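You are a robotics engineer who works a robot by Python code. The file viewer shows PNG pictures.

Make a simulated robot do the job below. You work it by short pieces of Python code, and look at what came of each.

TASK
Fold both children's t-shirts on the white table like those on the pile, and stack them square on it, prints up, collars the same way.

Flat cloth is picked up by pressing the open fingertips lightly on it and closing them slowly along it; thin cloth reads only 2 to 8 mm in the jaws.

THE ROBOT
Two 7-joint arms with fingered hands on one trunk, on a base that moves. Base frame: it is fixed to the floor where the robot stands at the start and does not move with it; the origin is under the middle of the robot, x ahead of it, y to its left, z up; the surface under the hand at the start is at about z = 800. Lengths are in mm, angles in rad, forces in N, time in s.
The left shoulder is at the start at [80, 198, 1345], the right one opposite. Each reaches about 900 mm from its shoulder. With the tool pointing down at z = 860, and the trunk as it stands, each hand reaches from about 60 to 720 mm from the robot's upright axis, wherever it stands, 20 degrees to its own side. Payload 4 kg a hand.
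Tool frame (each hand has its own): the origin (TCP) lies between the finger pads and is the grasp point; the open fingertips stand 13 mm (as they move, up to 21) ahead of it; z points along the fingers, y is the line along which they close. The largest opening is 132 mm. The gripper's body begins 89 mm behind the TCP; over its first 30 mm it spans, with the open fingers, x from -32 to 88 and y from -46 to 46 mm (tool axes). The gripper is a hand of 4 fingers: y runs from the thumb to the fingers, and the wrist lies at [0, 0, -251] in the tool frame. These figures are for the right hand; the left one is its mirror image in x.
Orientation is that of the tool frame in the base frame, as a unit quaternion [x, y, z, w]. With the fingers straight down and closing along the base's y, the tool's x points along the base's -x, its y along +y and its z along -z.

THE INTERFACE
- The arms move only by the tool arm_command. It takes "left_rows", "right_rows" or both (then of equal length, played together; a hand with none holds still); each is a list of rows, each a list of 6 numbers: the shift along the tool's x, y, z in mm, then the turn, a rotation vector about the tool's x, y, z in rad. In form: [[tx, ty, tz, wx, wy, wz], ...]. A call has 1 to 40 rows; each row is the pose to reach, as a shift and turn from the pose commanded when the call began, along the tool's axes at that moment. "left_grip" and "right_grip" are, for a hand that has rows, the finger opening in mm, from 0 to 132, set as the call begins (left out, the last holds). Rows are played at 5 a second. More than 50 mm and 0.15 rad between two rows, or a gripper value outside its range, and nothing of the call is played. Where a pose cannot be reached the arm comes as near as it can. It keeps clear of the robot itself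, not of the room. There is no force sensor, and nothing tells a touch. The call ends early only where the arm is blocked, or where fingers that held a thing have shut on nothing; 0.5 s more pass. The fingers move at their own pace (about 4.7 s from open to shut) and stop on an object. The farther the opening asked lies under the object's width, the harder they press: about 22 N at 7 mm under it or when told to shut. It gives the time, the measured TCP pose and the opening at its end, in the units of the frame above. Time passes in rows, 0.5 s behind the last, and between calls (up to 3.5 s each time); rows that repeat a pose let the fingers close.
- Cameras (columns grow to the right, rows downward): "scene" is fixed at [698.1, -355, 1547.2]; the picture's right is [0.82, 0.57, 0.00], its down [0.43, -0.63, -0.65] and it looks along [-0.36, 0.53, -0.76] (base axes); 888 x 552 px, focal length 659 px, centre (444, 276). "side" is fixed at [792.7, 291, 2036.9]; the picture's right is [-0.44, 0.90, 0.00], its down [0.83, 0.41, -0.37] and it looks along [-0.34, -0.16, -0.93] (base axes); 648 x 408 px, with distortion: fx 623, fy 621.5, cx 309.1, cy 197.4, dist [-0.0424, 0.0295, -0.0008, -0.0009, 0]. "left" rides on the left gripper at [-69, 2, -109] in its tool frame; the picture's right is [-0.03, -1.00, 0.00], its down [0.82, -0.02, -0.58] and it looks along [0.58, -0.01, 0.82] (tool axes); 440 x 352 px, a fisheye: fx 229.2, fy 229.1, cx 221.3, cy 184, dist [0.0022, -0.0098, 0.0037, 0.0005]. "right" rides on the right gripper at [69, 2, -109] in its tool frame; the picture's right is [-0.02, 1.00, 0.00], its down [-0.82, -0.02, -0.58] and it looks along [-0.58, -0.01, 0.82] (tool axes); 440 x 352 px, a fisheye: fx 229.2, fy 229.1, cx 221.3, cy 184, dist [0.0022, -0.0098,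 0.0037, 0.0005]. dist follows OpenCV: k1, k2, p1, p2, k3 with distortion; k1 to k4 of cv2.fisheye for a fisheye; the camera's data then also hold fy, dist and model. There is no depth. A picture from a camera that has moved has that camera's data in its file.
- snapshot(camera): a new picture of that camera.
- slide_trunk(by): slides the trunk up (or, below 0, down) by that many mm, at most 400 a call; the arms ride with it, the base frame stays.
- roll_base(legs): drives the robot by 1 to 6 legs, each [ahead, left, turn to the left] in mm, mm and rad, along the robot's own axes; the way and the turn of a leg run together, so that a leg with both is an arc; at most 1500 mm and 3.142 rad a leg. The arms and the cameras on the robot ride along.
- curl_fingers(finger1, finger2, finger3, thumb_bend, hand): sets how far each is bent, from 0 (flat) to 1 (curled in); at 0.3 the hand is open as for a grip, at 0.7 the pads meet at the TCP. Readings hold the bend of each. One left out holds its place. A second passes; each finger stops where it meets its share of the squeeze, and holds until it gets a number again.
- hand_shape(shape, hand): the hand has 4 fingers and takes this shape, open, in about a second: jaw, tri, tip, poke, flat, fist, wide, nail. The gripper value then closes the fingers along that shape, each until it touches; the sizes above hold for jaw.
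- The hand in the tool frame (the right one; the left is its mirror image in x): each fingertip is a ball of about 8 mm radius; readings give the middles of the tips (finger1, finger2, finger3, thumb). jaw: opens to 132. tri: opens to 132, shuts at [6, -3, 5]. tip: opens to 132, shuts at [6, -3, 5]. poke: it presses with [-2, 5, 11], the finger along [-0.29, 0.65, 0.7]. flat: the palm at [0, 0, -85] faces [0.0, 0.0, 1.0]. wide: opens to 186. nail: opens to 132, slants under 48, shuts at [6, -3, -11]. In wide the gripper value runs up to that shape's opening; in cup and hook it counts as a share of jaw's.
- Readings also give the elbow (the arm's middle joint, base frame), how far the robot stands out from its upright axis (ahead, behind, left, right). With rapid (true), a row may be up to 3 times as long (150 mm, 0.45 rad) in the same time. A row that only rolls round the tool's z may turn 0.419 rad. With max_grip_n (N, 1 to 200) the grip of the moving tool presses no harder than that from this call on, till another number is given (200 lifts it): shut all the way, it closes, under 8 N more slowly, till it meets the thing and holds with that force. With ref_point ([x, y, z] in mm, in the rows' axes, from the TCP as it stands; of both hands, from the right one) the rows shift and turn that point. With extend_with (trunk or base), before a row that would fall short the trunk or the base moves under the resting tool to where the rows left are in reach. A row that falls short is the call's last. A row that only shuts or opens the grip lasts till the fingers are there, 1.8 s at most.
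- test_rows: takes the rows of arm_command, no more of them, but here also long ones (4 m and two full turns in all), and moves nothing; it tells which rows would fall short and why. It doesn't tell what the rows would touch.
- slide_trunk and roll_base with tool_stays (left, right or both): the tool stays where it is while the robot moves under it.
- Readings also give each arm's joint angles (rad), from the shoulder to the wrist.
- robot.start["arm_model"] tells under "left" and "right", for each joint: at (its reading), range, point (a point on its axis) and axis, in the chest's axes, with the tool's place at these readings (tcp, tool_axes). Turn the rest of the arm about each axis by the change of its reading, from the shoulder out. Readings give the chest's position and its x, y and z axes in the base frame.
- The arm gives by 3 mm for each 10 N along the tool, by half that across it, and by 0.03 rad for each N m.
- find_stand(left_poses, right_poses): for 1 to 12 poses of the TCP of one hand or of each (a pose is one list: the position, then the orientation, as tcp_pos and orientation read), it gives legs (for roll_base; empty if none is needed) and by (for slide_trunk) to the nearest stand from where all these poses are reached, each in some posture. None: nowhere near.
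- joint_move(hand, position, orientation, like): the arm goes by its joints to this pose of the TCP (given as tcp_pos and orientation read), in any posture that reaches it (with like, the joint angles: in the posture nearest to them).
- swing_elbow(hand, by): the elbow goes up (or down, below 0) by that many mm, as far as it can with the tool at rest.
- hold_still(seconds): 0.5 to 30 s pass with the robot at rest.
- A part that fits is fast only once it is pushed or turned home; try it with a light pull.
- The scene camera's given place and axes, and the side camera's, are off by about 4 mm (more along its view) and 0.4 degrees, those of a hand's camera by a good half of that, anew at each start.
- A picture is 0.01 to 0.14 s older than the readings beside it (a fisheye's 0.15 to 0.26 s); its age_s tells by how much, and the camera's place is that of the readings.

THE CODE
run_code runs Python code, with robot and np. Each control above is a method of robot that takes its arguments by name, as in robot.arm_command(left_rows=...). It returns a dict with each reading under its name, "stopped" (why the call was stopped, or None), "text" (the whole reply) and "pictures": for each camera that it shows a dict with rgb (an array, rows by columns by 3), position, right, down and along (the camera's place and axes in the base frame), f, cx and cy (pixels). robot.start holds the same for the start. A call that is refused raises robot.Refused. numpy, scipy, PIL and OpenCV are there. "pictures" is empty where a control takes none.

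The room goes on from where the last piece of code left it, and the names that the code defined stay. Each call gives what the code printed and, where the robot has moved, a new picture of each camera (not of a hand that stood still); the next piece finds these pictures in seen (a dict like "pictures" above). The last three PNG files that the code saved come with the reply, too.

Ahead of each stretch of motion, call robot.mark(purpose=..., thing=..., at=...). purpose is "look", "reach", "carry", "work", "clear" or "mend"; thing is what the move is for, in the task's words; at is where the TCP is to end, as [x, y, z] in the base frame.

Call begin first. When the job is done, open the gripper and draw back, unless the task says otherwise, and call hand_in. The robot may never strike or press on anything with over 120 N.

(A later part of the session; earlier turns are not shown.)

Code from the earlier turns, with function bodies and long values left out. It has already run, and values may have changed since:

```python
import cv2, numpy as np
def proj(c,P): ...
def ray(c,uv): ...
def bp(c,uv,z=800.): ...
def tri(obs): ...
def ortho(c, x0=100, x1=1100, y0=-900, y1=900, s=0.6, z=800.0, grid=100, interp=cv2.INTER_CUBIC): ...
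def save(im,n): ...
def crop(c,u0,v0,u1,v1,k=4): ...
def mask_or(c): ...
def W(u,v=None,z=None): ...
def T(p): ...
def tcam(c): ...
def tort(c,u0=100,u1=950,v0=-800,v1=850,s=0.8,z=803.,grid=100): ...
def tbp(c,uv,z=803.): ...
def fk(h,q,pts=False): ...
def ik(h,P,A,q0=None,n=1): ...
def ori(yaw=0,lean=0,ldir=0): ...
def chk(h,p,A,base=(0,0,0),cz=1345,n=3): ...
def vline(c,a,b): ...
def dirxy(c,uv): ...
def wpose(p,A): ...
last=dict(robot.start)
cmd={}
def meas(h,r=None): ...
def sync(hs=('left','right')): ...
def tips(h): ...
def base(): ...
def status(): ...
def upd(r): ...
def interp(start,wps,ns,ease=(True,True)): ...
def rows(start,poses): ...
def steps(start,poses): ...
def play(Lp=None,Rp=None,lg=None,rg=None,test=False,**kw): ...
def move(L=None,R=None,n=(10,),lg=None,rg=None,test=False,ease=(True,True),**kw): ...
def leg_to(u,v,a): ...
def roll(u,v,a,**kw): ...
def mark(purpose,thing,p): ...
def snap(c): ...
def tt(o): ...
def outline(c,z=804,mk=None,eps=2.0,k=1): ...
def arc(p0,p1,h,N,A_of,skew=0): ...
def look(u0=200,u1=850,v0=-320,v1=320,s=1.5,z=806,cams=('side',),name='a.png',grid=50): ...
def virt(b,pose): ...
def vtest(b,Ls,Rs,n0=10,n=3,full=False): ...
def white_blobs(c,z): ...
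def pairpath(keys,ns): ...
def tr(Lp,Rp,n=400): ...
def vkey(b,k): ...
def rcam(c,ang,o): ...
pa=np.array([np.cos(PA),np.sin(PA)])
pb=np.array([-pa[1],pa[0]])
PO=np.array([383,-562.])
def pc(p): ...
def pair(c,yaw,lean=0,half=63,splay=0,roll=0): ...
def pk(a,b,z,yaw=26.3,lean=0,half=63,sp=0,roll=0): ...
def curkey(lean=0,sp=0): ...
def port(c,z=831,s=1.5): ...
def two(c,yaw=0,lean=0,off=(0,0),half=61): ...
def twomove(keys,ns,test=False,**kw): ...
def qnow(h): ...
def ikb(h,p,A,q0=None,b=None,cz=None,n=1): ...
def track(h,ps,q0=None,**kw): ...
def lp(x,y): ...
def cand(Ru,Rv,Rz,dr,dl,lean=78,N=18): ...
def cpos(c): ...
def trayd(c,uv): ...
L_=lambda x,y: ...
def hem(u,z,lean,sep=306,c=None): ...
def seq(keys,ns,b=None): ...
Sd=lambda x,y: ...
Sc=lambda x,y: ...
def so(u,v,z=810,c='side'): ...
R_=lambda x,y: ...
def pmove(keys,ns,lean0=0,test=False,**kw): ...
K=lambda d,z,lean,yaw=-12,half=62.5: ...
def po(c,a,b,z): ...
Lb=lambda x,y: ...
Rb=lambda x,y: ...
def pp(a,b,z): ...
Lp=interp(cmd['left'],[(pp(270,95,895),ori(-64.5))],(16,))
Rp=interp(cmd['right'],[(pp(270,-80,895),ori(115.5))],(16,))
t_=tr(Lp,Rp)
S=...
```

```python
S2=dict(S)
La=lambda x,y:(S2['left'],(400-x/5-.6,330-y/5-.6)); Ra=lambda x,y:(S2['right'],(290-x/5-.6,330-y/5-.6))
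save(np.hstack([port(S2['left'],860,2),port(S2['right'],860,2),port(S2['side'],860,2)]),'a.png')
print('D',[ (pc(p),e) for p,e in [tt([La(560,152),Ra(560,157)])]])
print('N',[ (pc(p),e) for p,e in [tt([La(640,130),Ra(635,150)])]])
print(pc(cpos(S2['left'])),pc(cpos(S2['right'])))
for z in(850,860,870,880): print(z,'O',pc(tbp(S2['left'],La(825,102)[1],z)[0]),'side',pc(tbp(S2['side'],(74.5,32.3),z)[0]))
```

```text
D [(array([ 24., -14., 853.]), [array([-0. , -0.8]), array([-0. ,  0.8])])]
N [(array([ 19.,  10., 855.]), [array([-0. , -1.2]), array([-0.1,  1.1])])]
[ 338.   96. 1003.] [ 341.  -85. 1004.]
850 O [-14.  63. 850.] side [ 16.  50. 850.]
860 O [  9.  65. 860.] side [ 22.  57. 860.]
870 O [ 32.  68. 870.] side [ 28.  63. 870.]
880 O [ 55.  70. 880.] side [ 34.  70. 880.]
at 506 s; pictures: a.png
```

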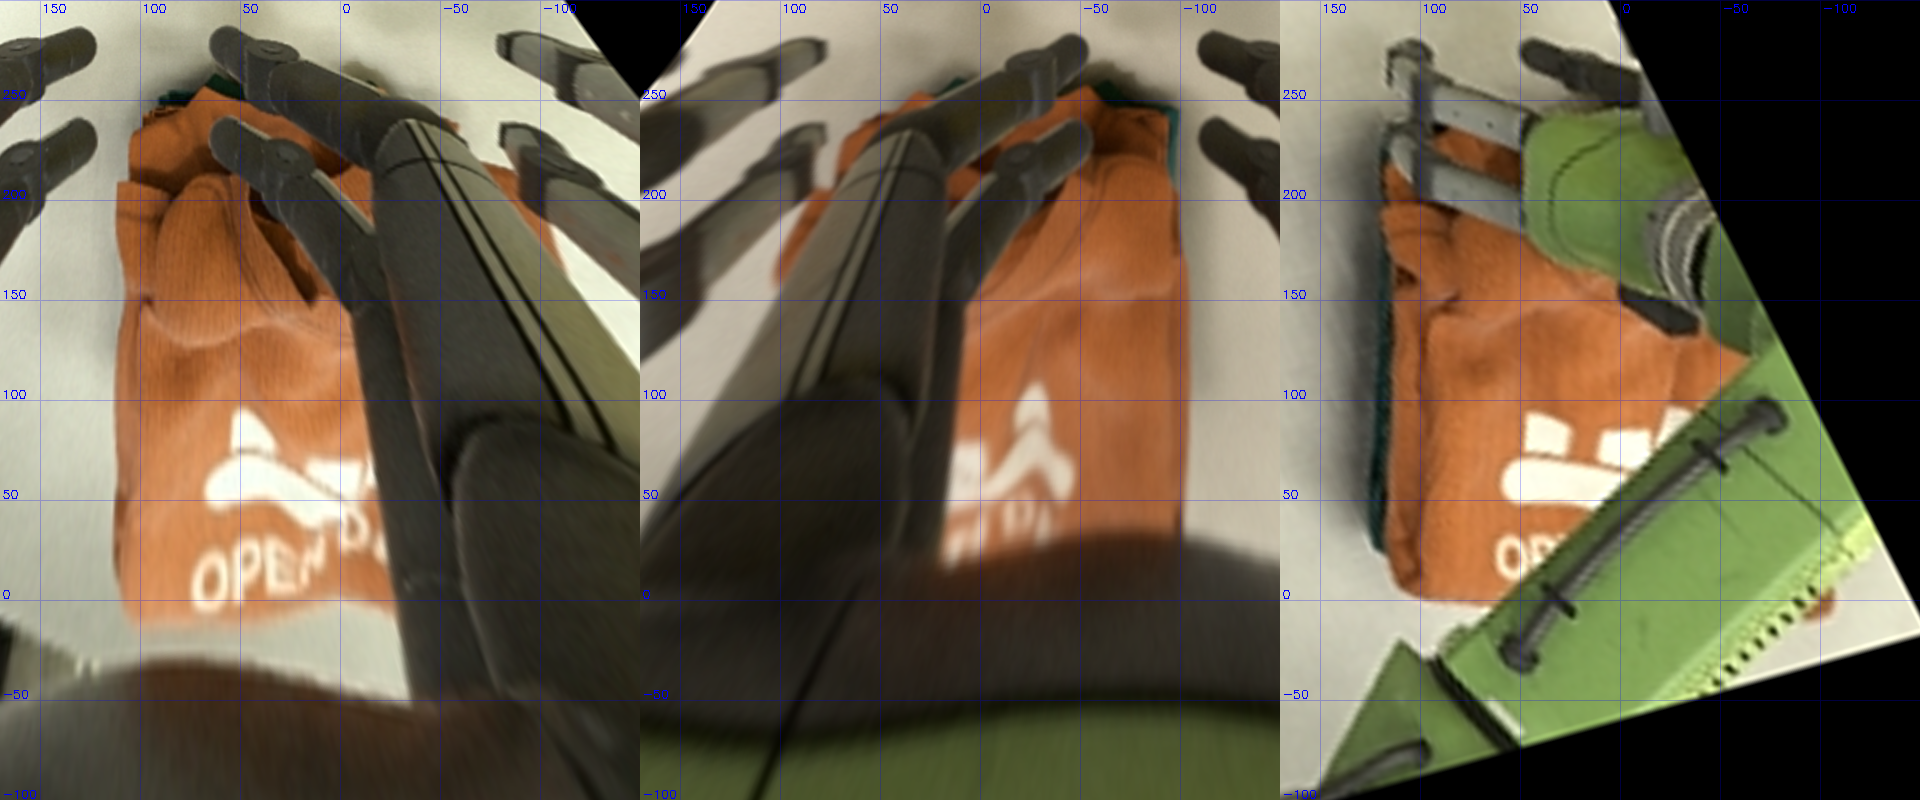

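```python
mark('mend','collar end of the orange t-shirt on the pile',pp(175,-58,858))
A=ori(25.8,2,205.8)
Lp=interp(cmd['left'],[(pp(166,69,905),A),(pp(163,69,875),A),(pp(163,69,858),A)],(15,3,3)); Rp=interp(cmd['right'],[(pp(163,-57,905),A),(pp(159,-57,875),A),(pp(159,-57,858),A)],(15,3,3))
t_=tr(Lp,Rp); print(t_,steps(cmd['left'],Lp))
if t_.startswith('every row'):
    play(Lp,Rp,lg=36,rg=36); status()
    S={c:snap(c) for c in('right','left')}
    save(np.hstack([crop(S['left'],90,60,350,320,3.6),crop(S['right'],90,60,350,320,3.6)]),'a.png')
```

```text
every row is in reach (np.float64(12.885004414978324), 0.15757521924736412)
Traceback (most recent call last):
  File "code162", line 6, in <module>
    play(Lp,Rp,lg=36,rg=36); status()
    ~~~~^^^^^^^^^^^^^^^^^^^
  File "code10", line 52, in play
    r=upd(robot.arm_command(**a,**kw))
          ~~~~~~~~~~~~~~~~~^^^^^^^^^^
Refused: row 7 steps farther than a row can; nothing moved
at 506 s; pictures: scene, side
```

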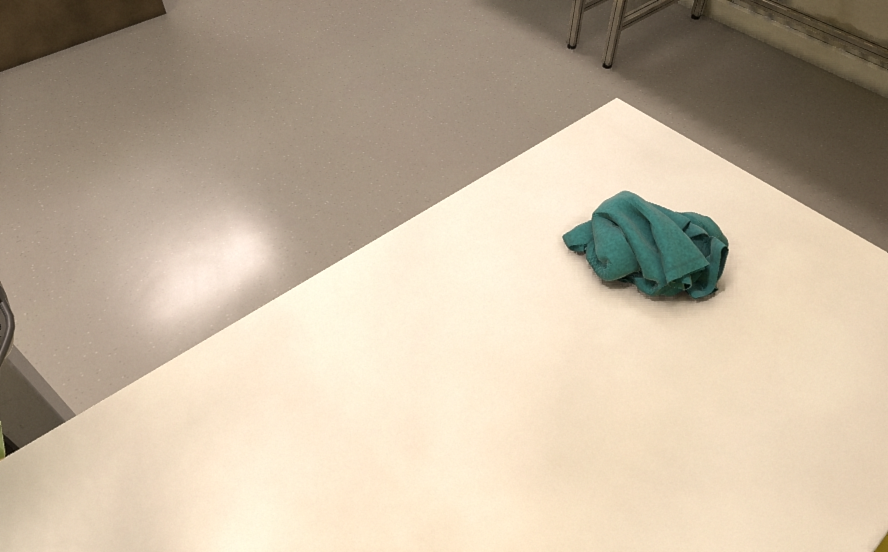

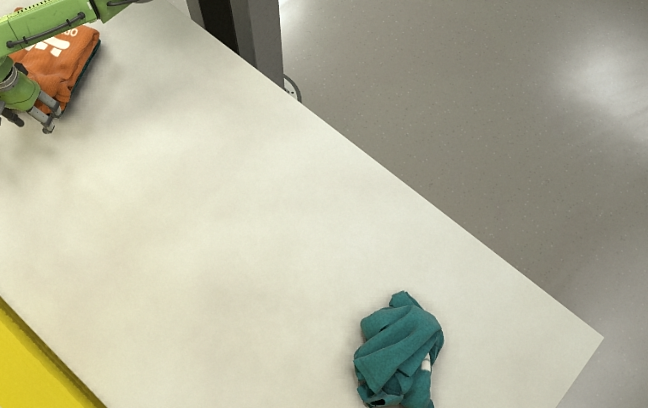

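```python
Lp=interp(cmd['left'],[(pp(166,69,912),A),(pp(163,69,876),A),(pp(163,69,858),A)],(17,3,3)); Rp=interp(cmd['right'],[(pp(163,-57,912),A),(pp(159,-57,876),A),(pp(159,-57,858),A)],(17,3,3))
print(steps(cmd['left'],Lp),steps(cmd['right'],Rp))
play(Lp,Rp,lg=36,rg=36); status()
S={c:snap(c) for c in('right','left')}
save(np.hstack([crop(S['left'],90,60,350,320,3.6),crop(S['right'],90,60,350,320,3.6)]),'a.png')
```

```text
(np.float64(15.595724781847654), 0.1390934130519358) (np.float64(15.628149026394274), 0.1380704899777457)
t 510.8 stopped None base [ 9.19900e+01 -4.31993e+02 -8.00000e-03] chest z 1418.6
left [ 503.6 -432.4  861.5] err [ 2.1 -1.8  3.5] 0.006 grip 36.6 tipz [857.3 857.8 855.1 855.4] q [-0.52 -0.19  0.71  1.13  2.48  2.04  0.3 ]
right [ 553.1 -546.8  862.9] err [ 1.9 -0.3  4.9] 0.012 grip 37.0 tipz [859.  858.8 857.2 857.5] q [-0.22 -0.17  0.7   1.12  2.44  2.06 -0.93]
at 511 s; pictures: scene, right, left, side, a.png
```

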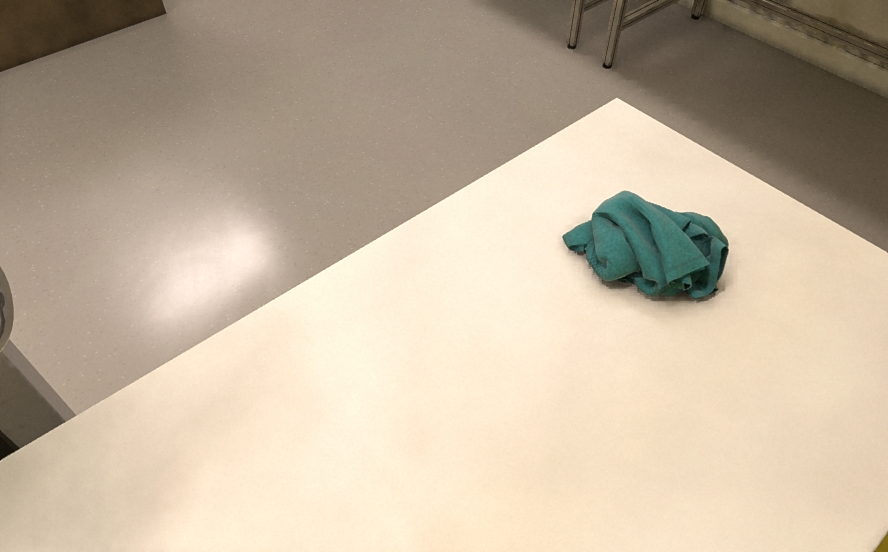

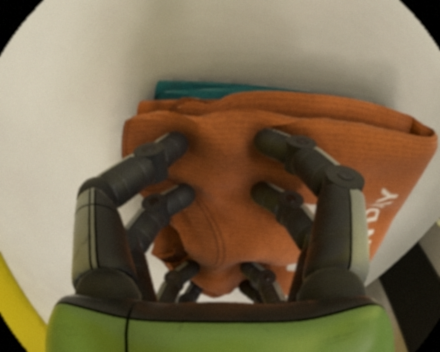

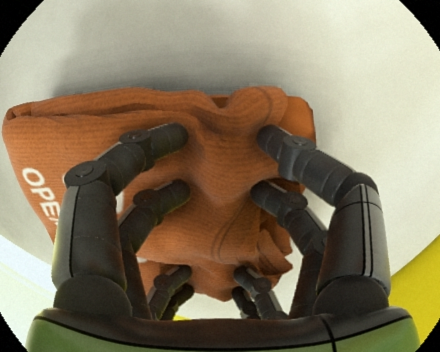

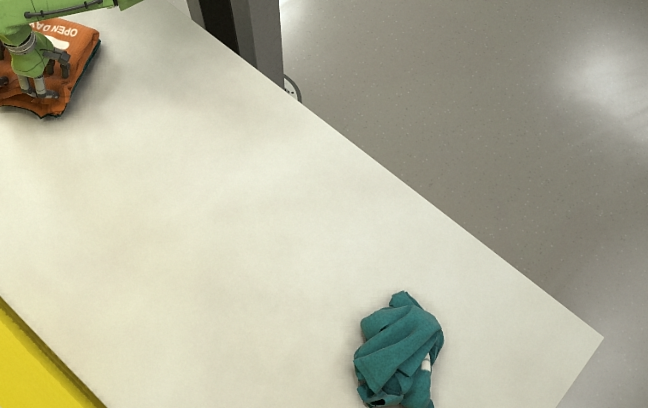

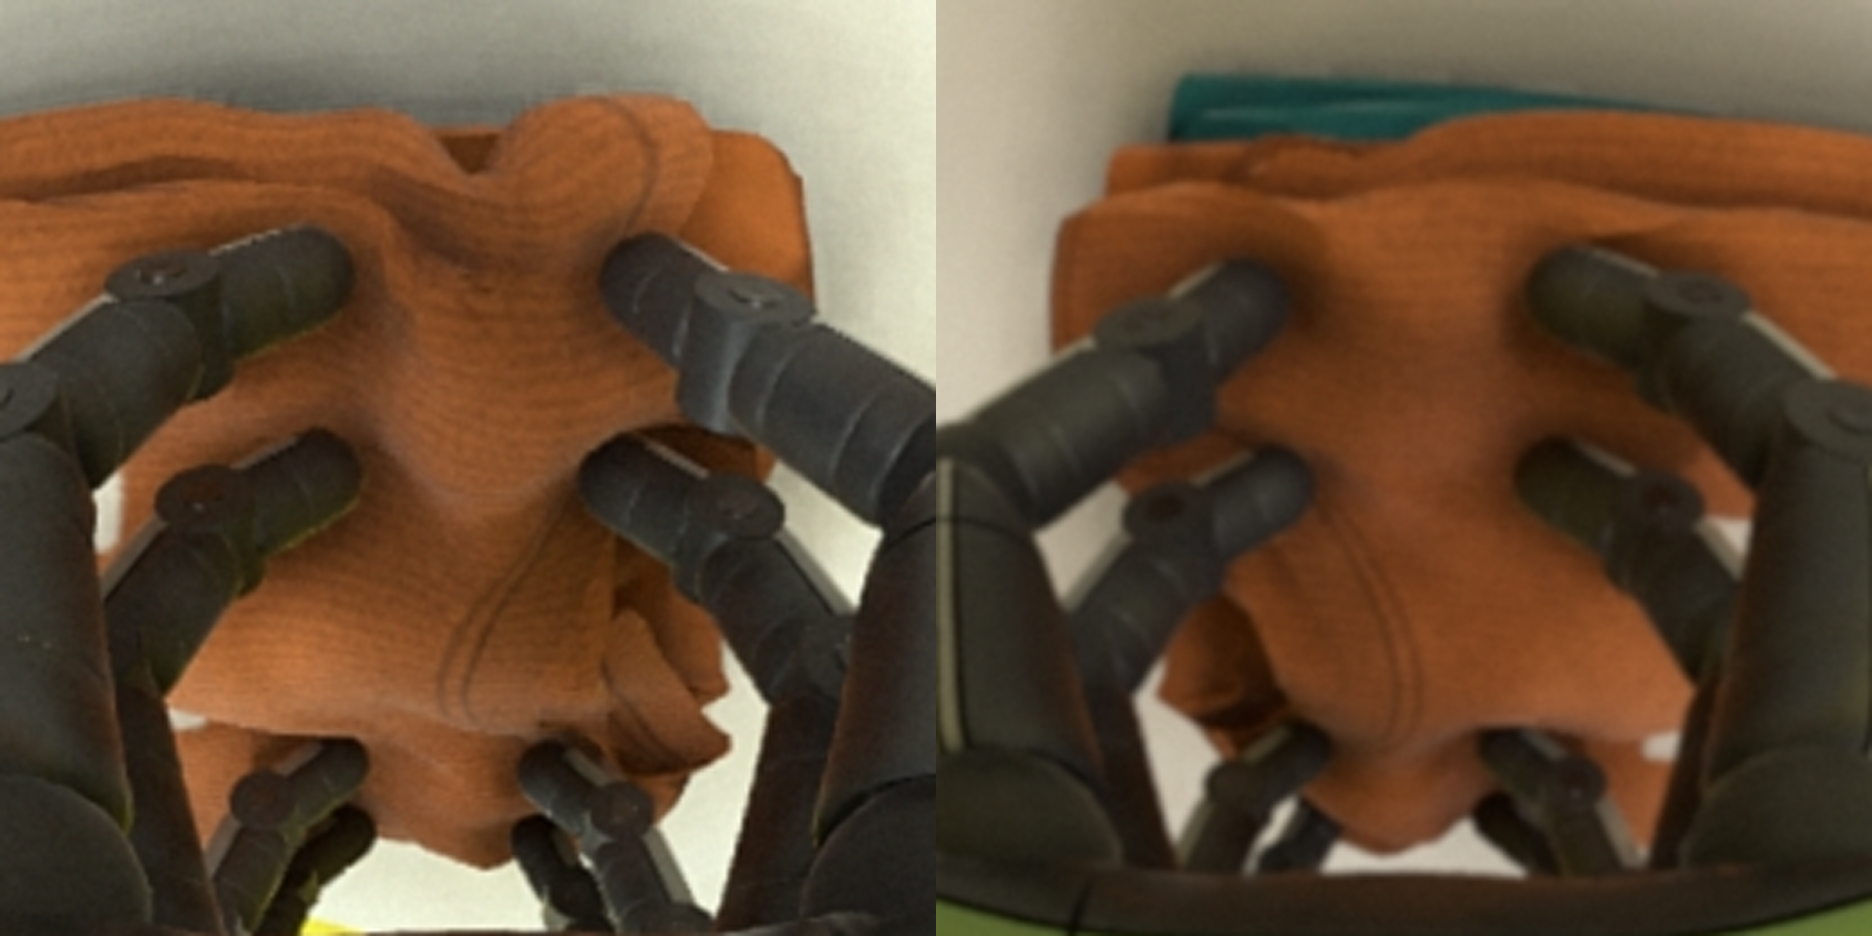

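```python
A=ori(25.8,3,205.8)
move([(pp(177,69,858),A),(None,None)],[(pp(172,-57,859.5),A),(None,None)],n=(5,1),lg=64,rg=62,ease=(False,True)); status()
S={c:snap(c) for c in('right','left')}
save(np.hstack([crop(S['left'],90,60,350,320,3.6),crop(S['right'],90,60,350,320,3.6)]),'a.png')
```

```text
t 514.4 stopped None base [ 9.19900e+01 -4.31993e+02 -8.00000e-03] chest z 1418.4
left [ 515.4 -427.3  860.2] err [ 1.2 -2.6  2.2] 0.003 grip 67.7 tipz [856.5 857.1 852.1 853.1] q [-0.49 -0.15  0.7   1.09  2.49  2.05  0.26]
right [ 563.6 -541.8  861.5] err [ 0.6 -0.8  2. ] 0.006 grip 26.4 tipz [860.7 859.4 857.9 856.9] q [-0.23 -0.1   0.68  1.06  2.43  2.07 -0.92]
at 515 s; pictures: scene, right, left, side, a.png
```

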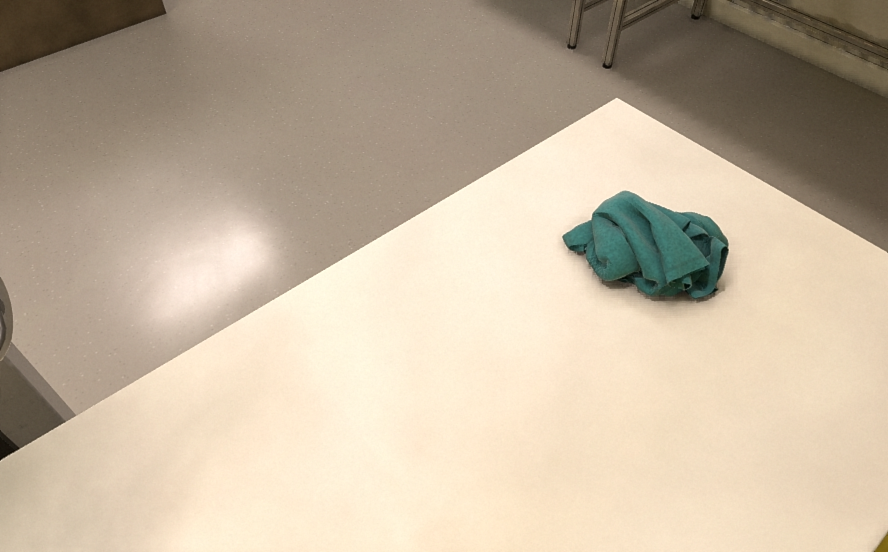

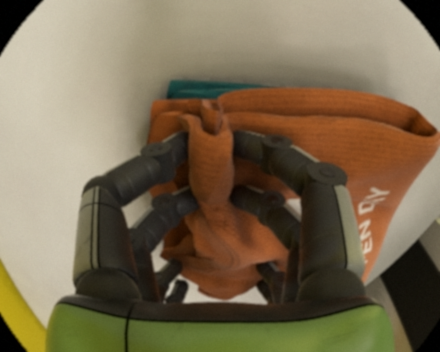

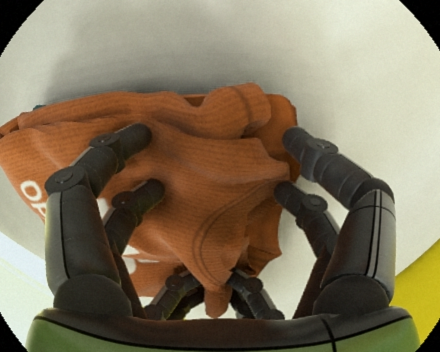

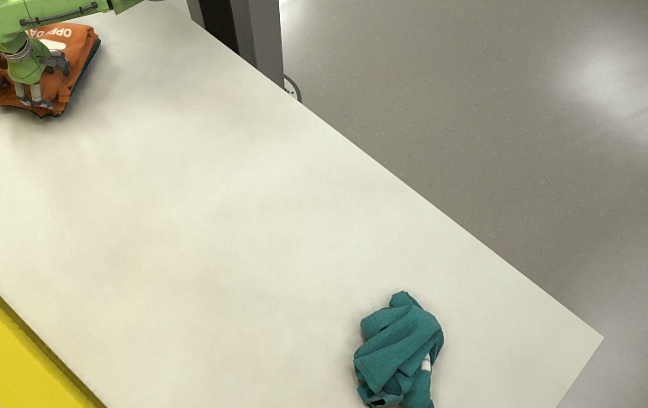

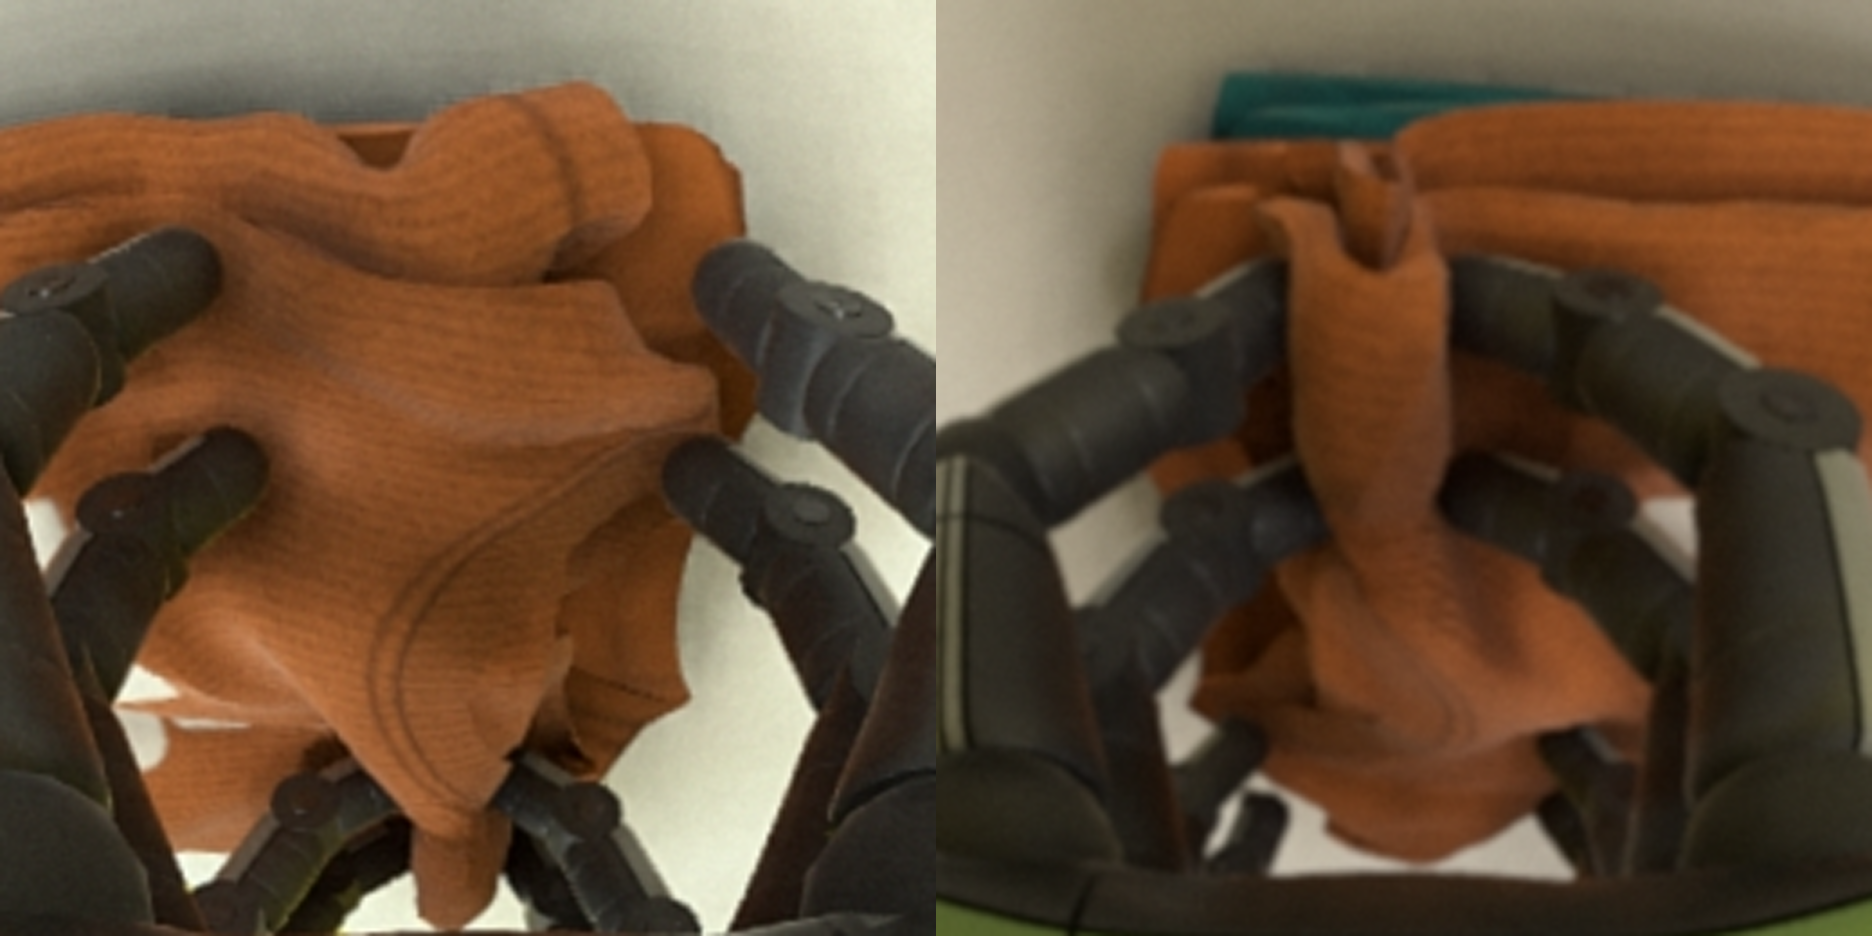

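```python
print(last['text'][:1500])
for h in('left','right'): print(h,[pc(t).tolist() for t in tips(h)])
S={c:snap(c) for c in('right','left','side')}
save(np.hstack([port(S['left'],850,2),port(S['right'],850,2),port(S['side'],850,2)]),'a.png')
```

```text
time_s: 514.4
left_tcp_pos: [387.7, -545.8, 860.2]
left_orientation: [0.77, -0.637, -0.018, 0.02]
left_gripper_width: 67.7
left_shape: jaw
left_bend: [0.47, 0.49, 0.5, 0.5]
left_fingertips: [[-17.6, 46.3, 6.2], [18.5, 42.5, 5.4], [17.7, -41.6, 5.8], [-18.2, -40.0, 5.0]]
left_joint angles: [-0.487, -0.152, 0.698, 1.089, 2.494, 2.051, 0.258]
left_elbow: [177.0, -333.0, 1128.0]
right_tcp_pos: [404.7, -668.9, 861.5]
right_orientation: [0.77, -0.637, -0.014, 0.019]
right_gripper_width: 26.4
right_shape: jaw
right_bend: [0.7, 0.69, 0.66, 0.61]
right_fingertips: [[18.2, 11.5, 1.4], [-18.3, 12.6, 2.6], [-17.3, -16.6, 2.8], [18.1, -20.4, 3.7]]
right_joint angles: [-0.23, -0.101, 0.677, 1.056, 2.429, 2.066, -0.925]
right_elbow: [109.0, -654.0, 1130.0]
left joints allow a turn about the tool's z of: [3.316, -2.793]
right joints allow a turn about the tool's z of: [4.014, -2.094]
trunk travel left (down, up): [-829.0, 11.0]
robot x, y, heading: [-22.6, -441.1, -0.269]
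stands out: [540.0, 280.0, 290.0, 280.0]
chest position: [-19.4, -439.0, 1418.4]
chest axes: [[0.9642, -0.2651, -0.0005], [0.2651, 0.9642, 0.0001], [0.0005, -0.0002, 1.0]]
left [[130.0, 83.0, 857.0], [134.0, 47.0, 857.0], [218.0, 49.0, 852.0], [216.0, 85.0, 853.0]]
right [[161.0, -76.0, 861.0], [159.0, -40.0, 859.0], [188.0, -41.0, 858.0], [193.0, -76.0, 857.0]]
at 515 s; pictures: a.png
```

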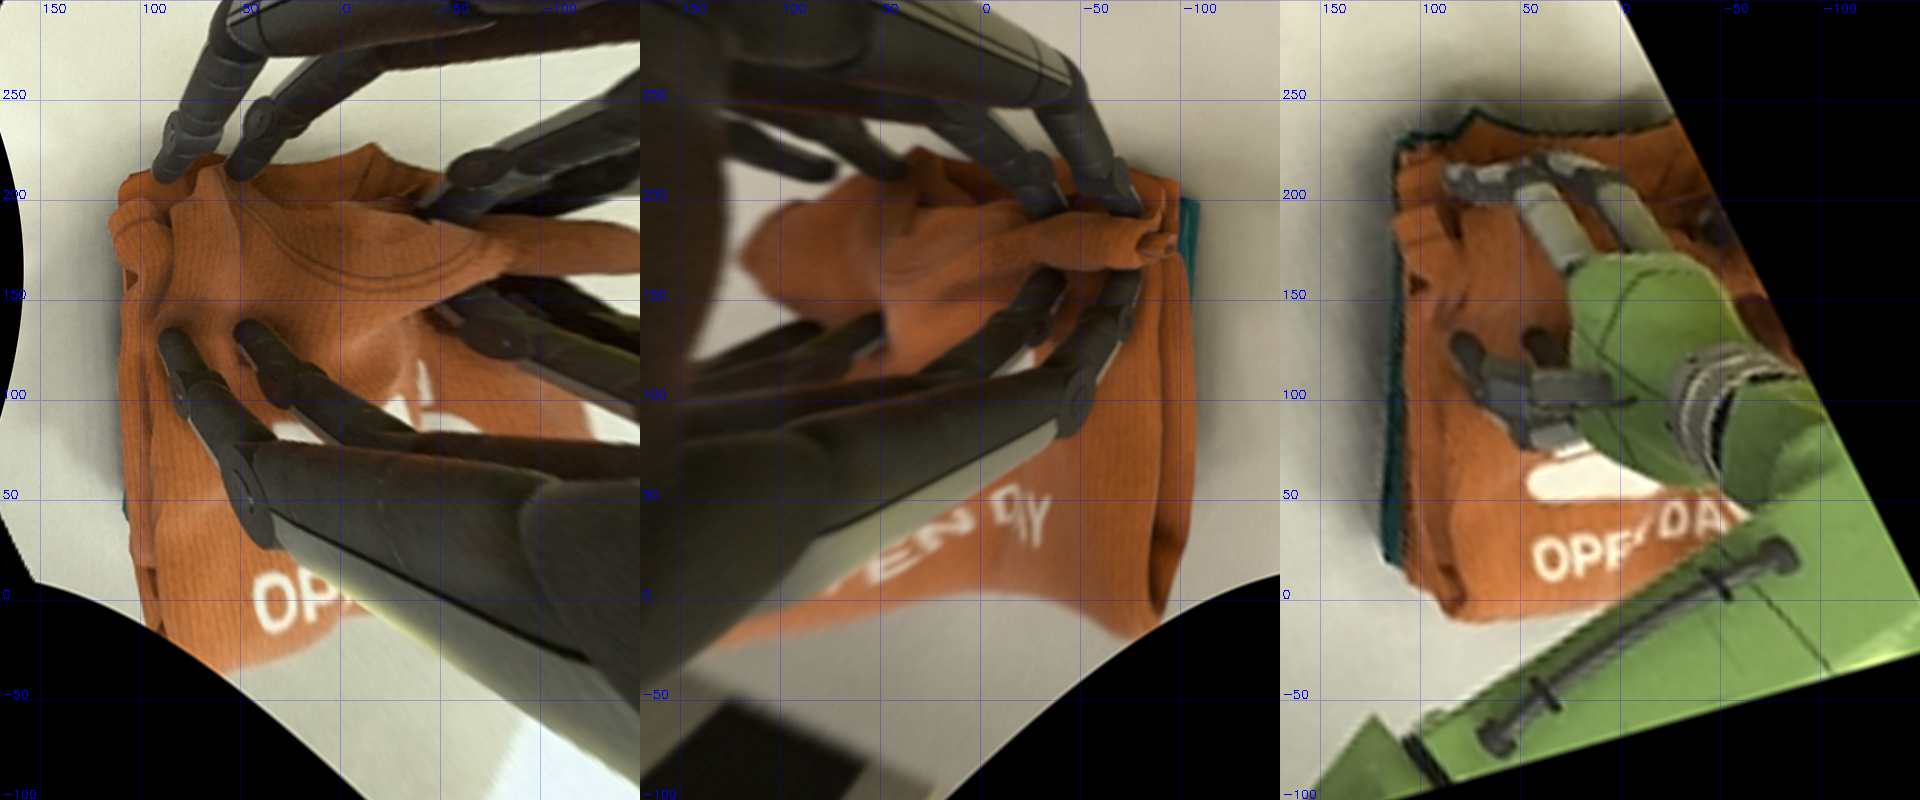

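```python
A0=ori(25.8,0,205.8)
move([(pp(176,72,880),A0),(pp(170,95,945),A0)],[(pp(170,-57,866),A0),(pp(150,-58,888),A0)],n=(3,5)); status()
S={c:snap(c) for c in('right','left','side')}
save(np.hstack([port(S['left'],855,2),port(S['right'],855,2),port(S['side'],855,2)]),'a.png')
save(np.hstack([crop(S['left'],30,40,350,300,3),crop(S['right'],90,40,410,300,3)]),'b.png')
```

```text
t 517.3 stopped None base [ 9.19900e+01 -4.31993e+02 -8.00000e-03] chest z 1423.1
left [ 497.9 -405.8  944.4] err [ 0.9 -1.7 -0.6] 0.004 grip 64.4 tipz [939.4 939.4 940.  939.4] q [-0.49 -0.36  0.94  1.28  2.26  2.36  0.07]
right [ 544.6 -552.5  887.6] err [ 1.2 -1.3 -0.4] 0.0 grip 22.1 tipz [883.  882.4 882.7 883.2] q [-0.21 -0.26  0.76  1.21  2.41  2.12 -0.98]
at 518 s; pictures: scene, right, left, side, a.png, b.png
```

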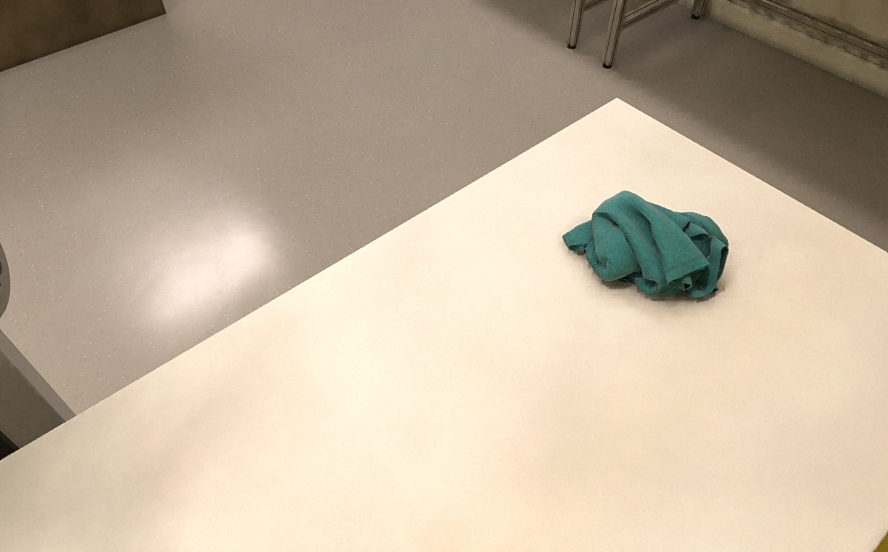

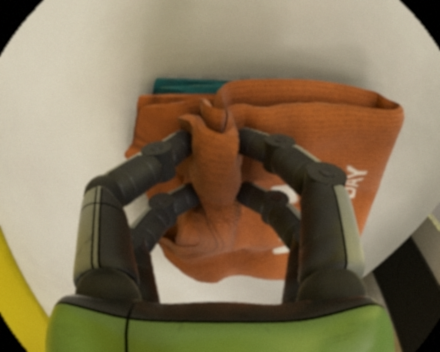

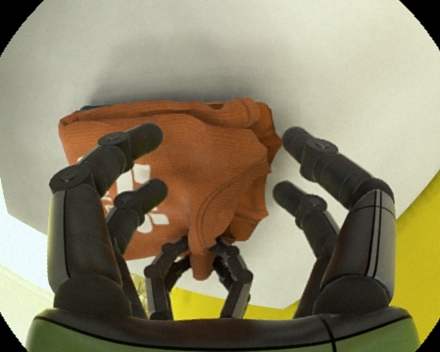

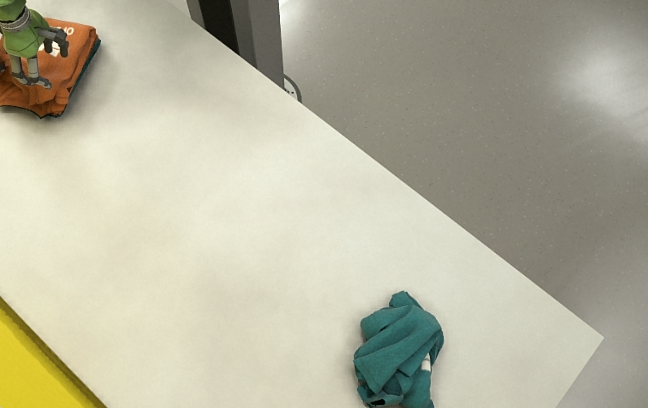

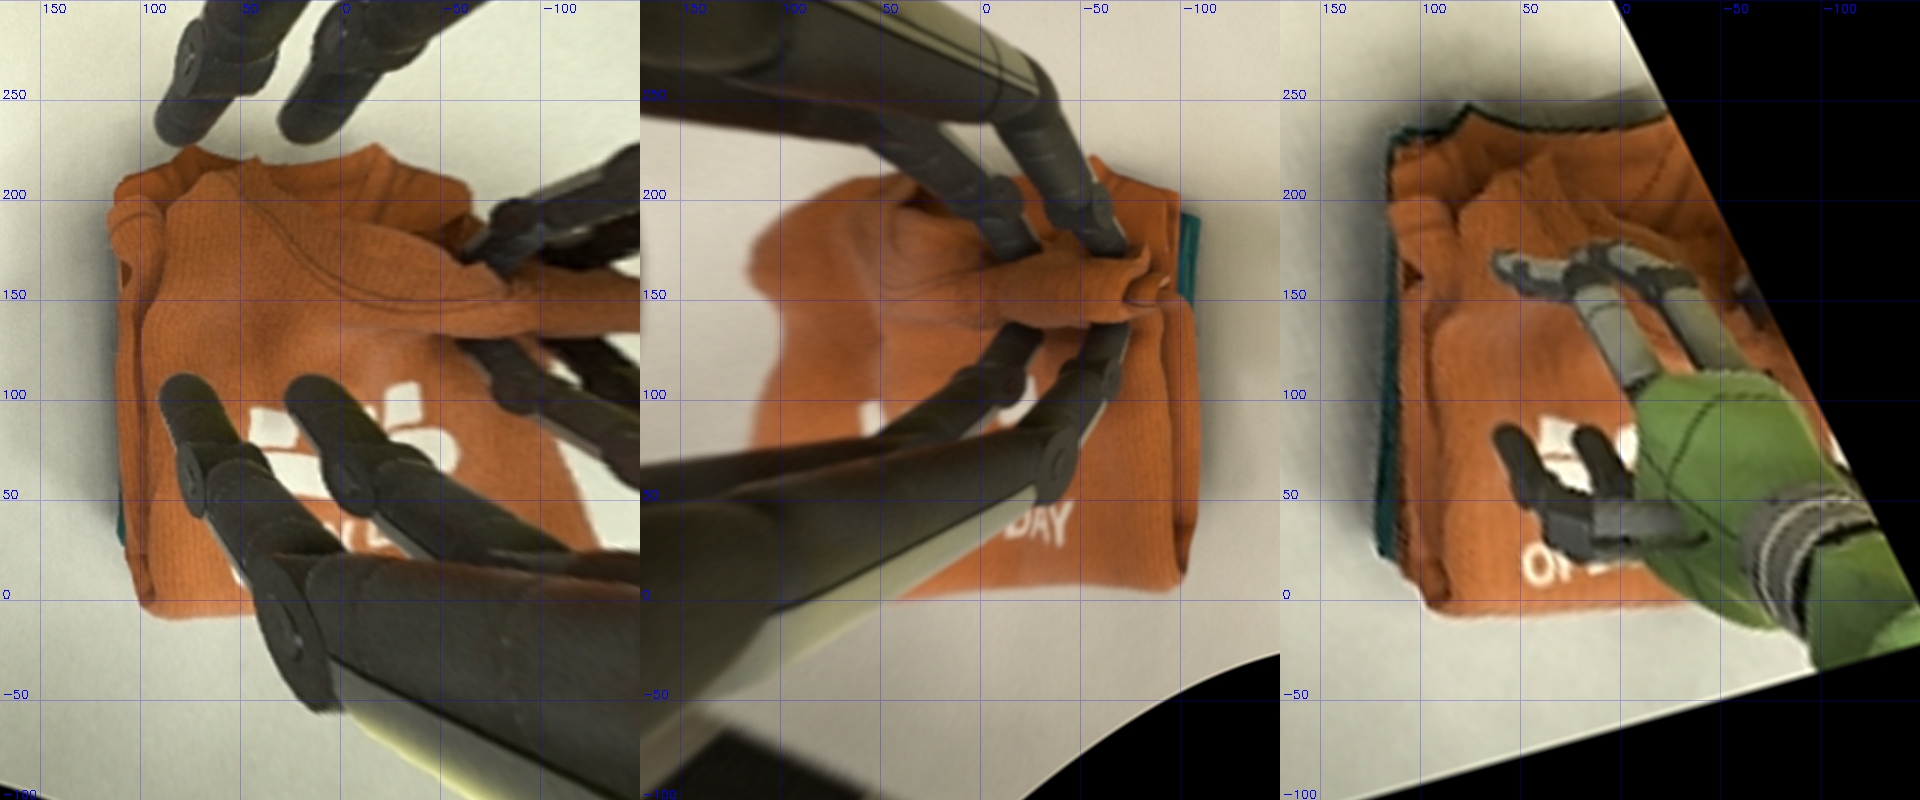

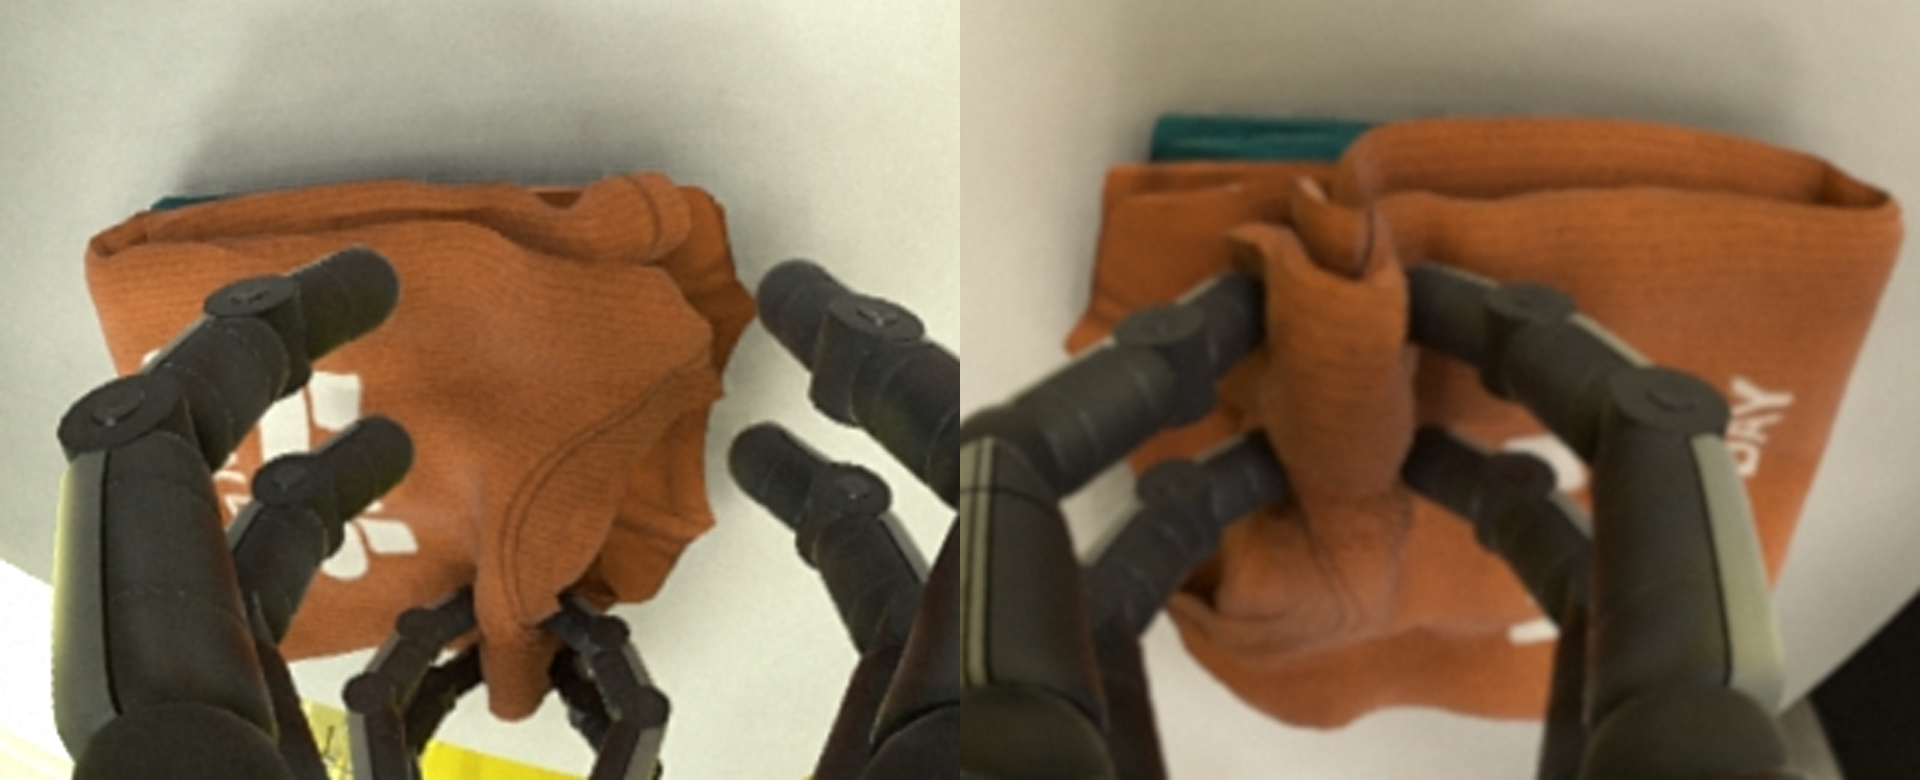

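```python
move(None,[(pp(141,-54,886),A0)],n=(3,))
move(None,[(pp(163,-54,884),A0),(None,None)],n=(8,2),rg=76,ease=(False,True)); status()
print(last['right_bend'],[pc(t).tolist() for t in tips('right')])
S={c:snap(c) for c in('right','left','side')}
save(np.hstack([port(S['left'],855,2),port(S['right'],855,2),port(S['side'],855,2)]),'a.png')
save(np.hstack([crop(S['left'],30,40,350,300,3),crop(S['right'],90,40,410,300,3)]),'b.png')
```

```text
t 520.6 stopped None base [ 9.20860e+01 -4.31967e+02 -8.00000e-03] chest z 1423.1
left [ 497.8 -405.9  944. ] err [ 0.9 -1.8 -1. ] 0.005 grip 64.4 tipz [939.1 939.  939.5 939. ] q [-0.49 -0.36  0.94  1.28  2.26  2.36  0.07]
right [ 554.5 -543.7  884. ] err [ 0.9 -1.7  0. ] 0.003 grip 75.9 tipz [880.2 879.6 878.2 878.1] q [-0.22 -0.2   0.74  1.17  2.42  2.1  -0.95]
[0.47, 0.47, 0.47, 0.47] [[117.0, -75.0, 880.0], [116.0, -39.0, 880.0], [209.0, -38.0, 878.0], [209.0, -74.0, 878.0]]
at 521 s; pictures: scene, right, side, a.png, b.png
```

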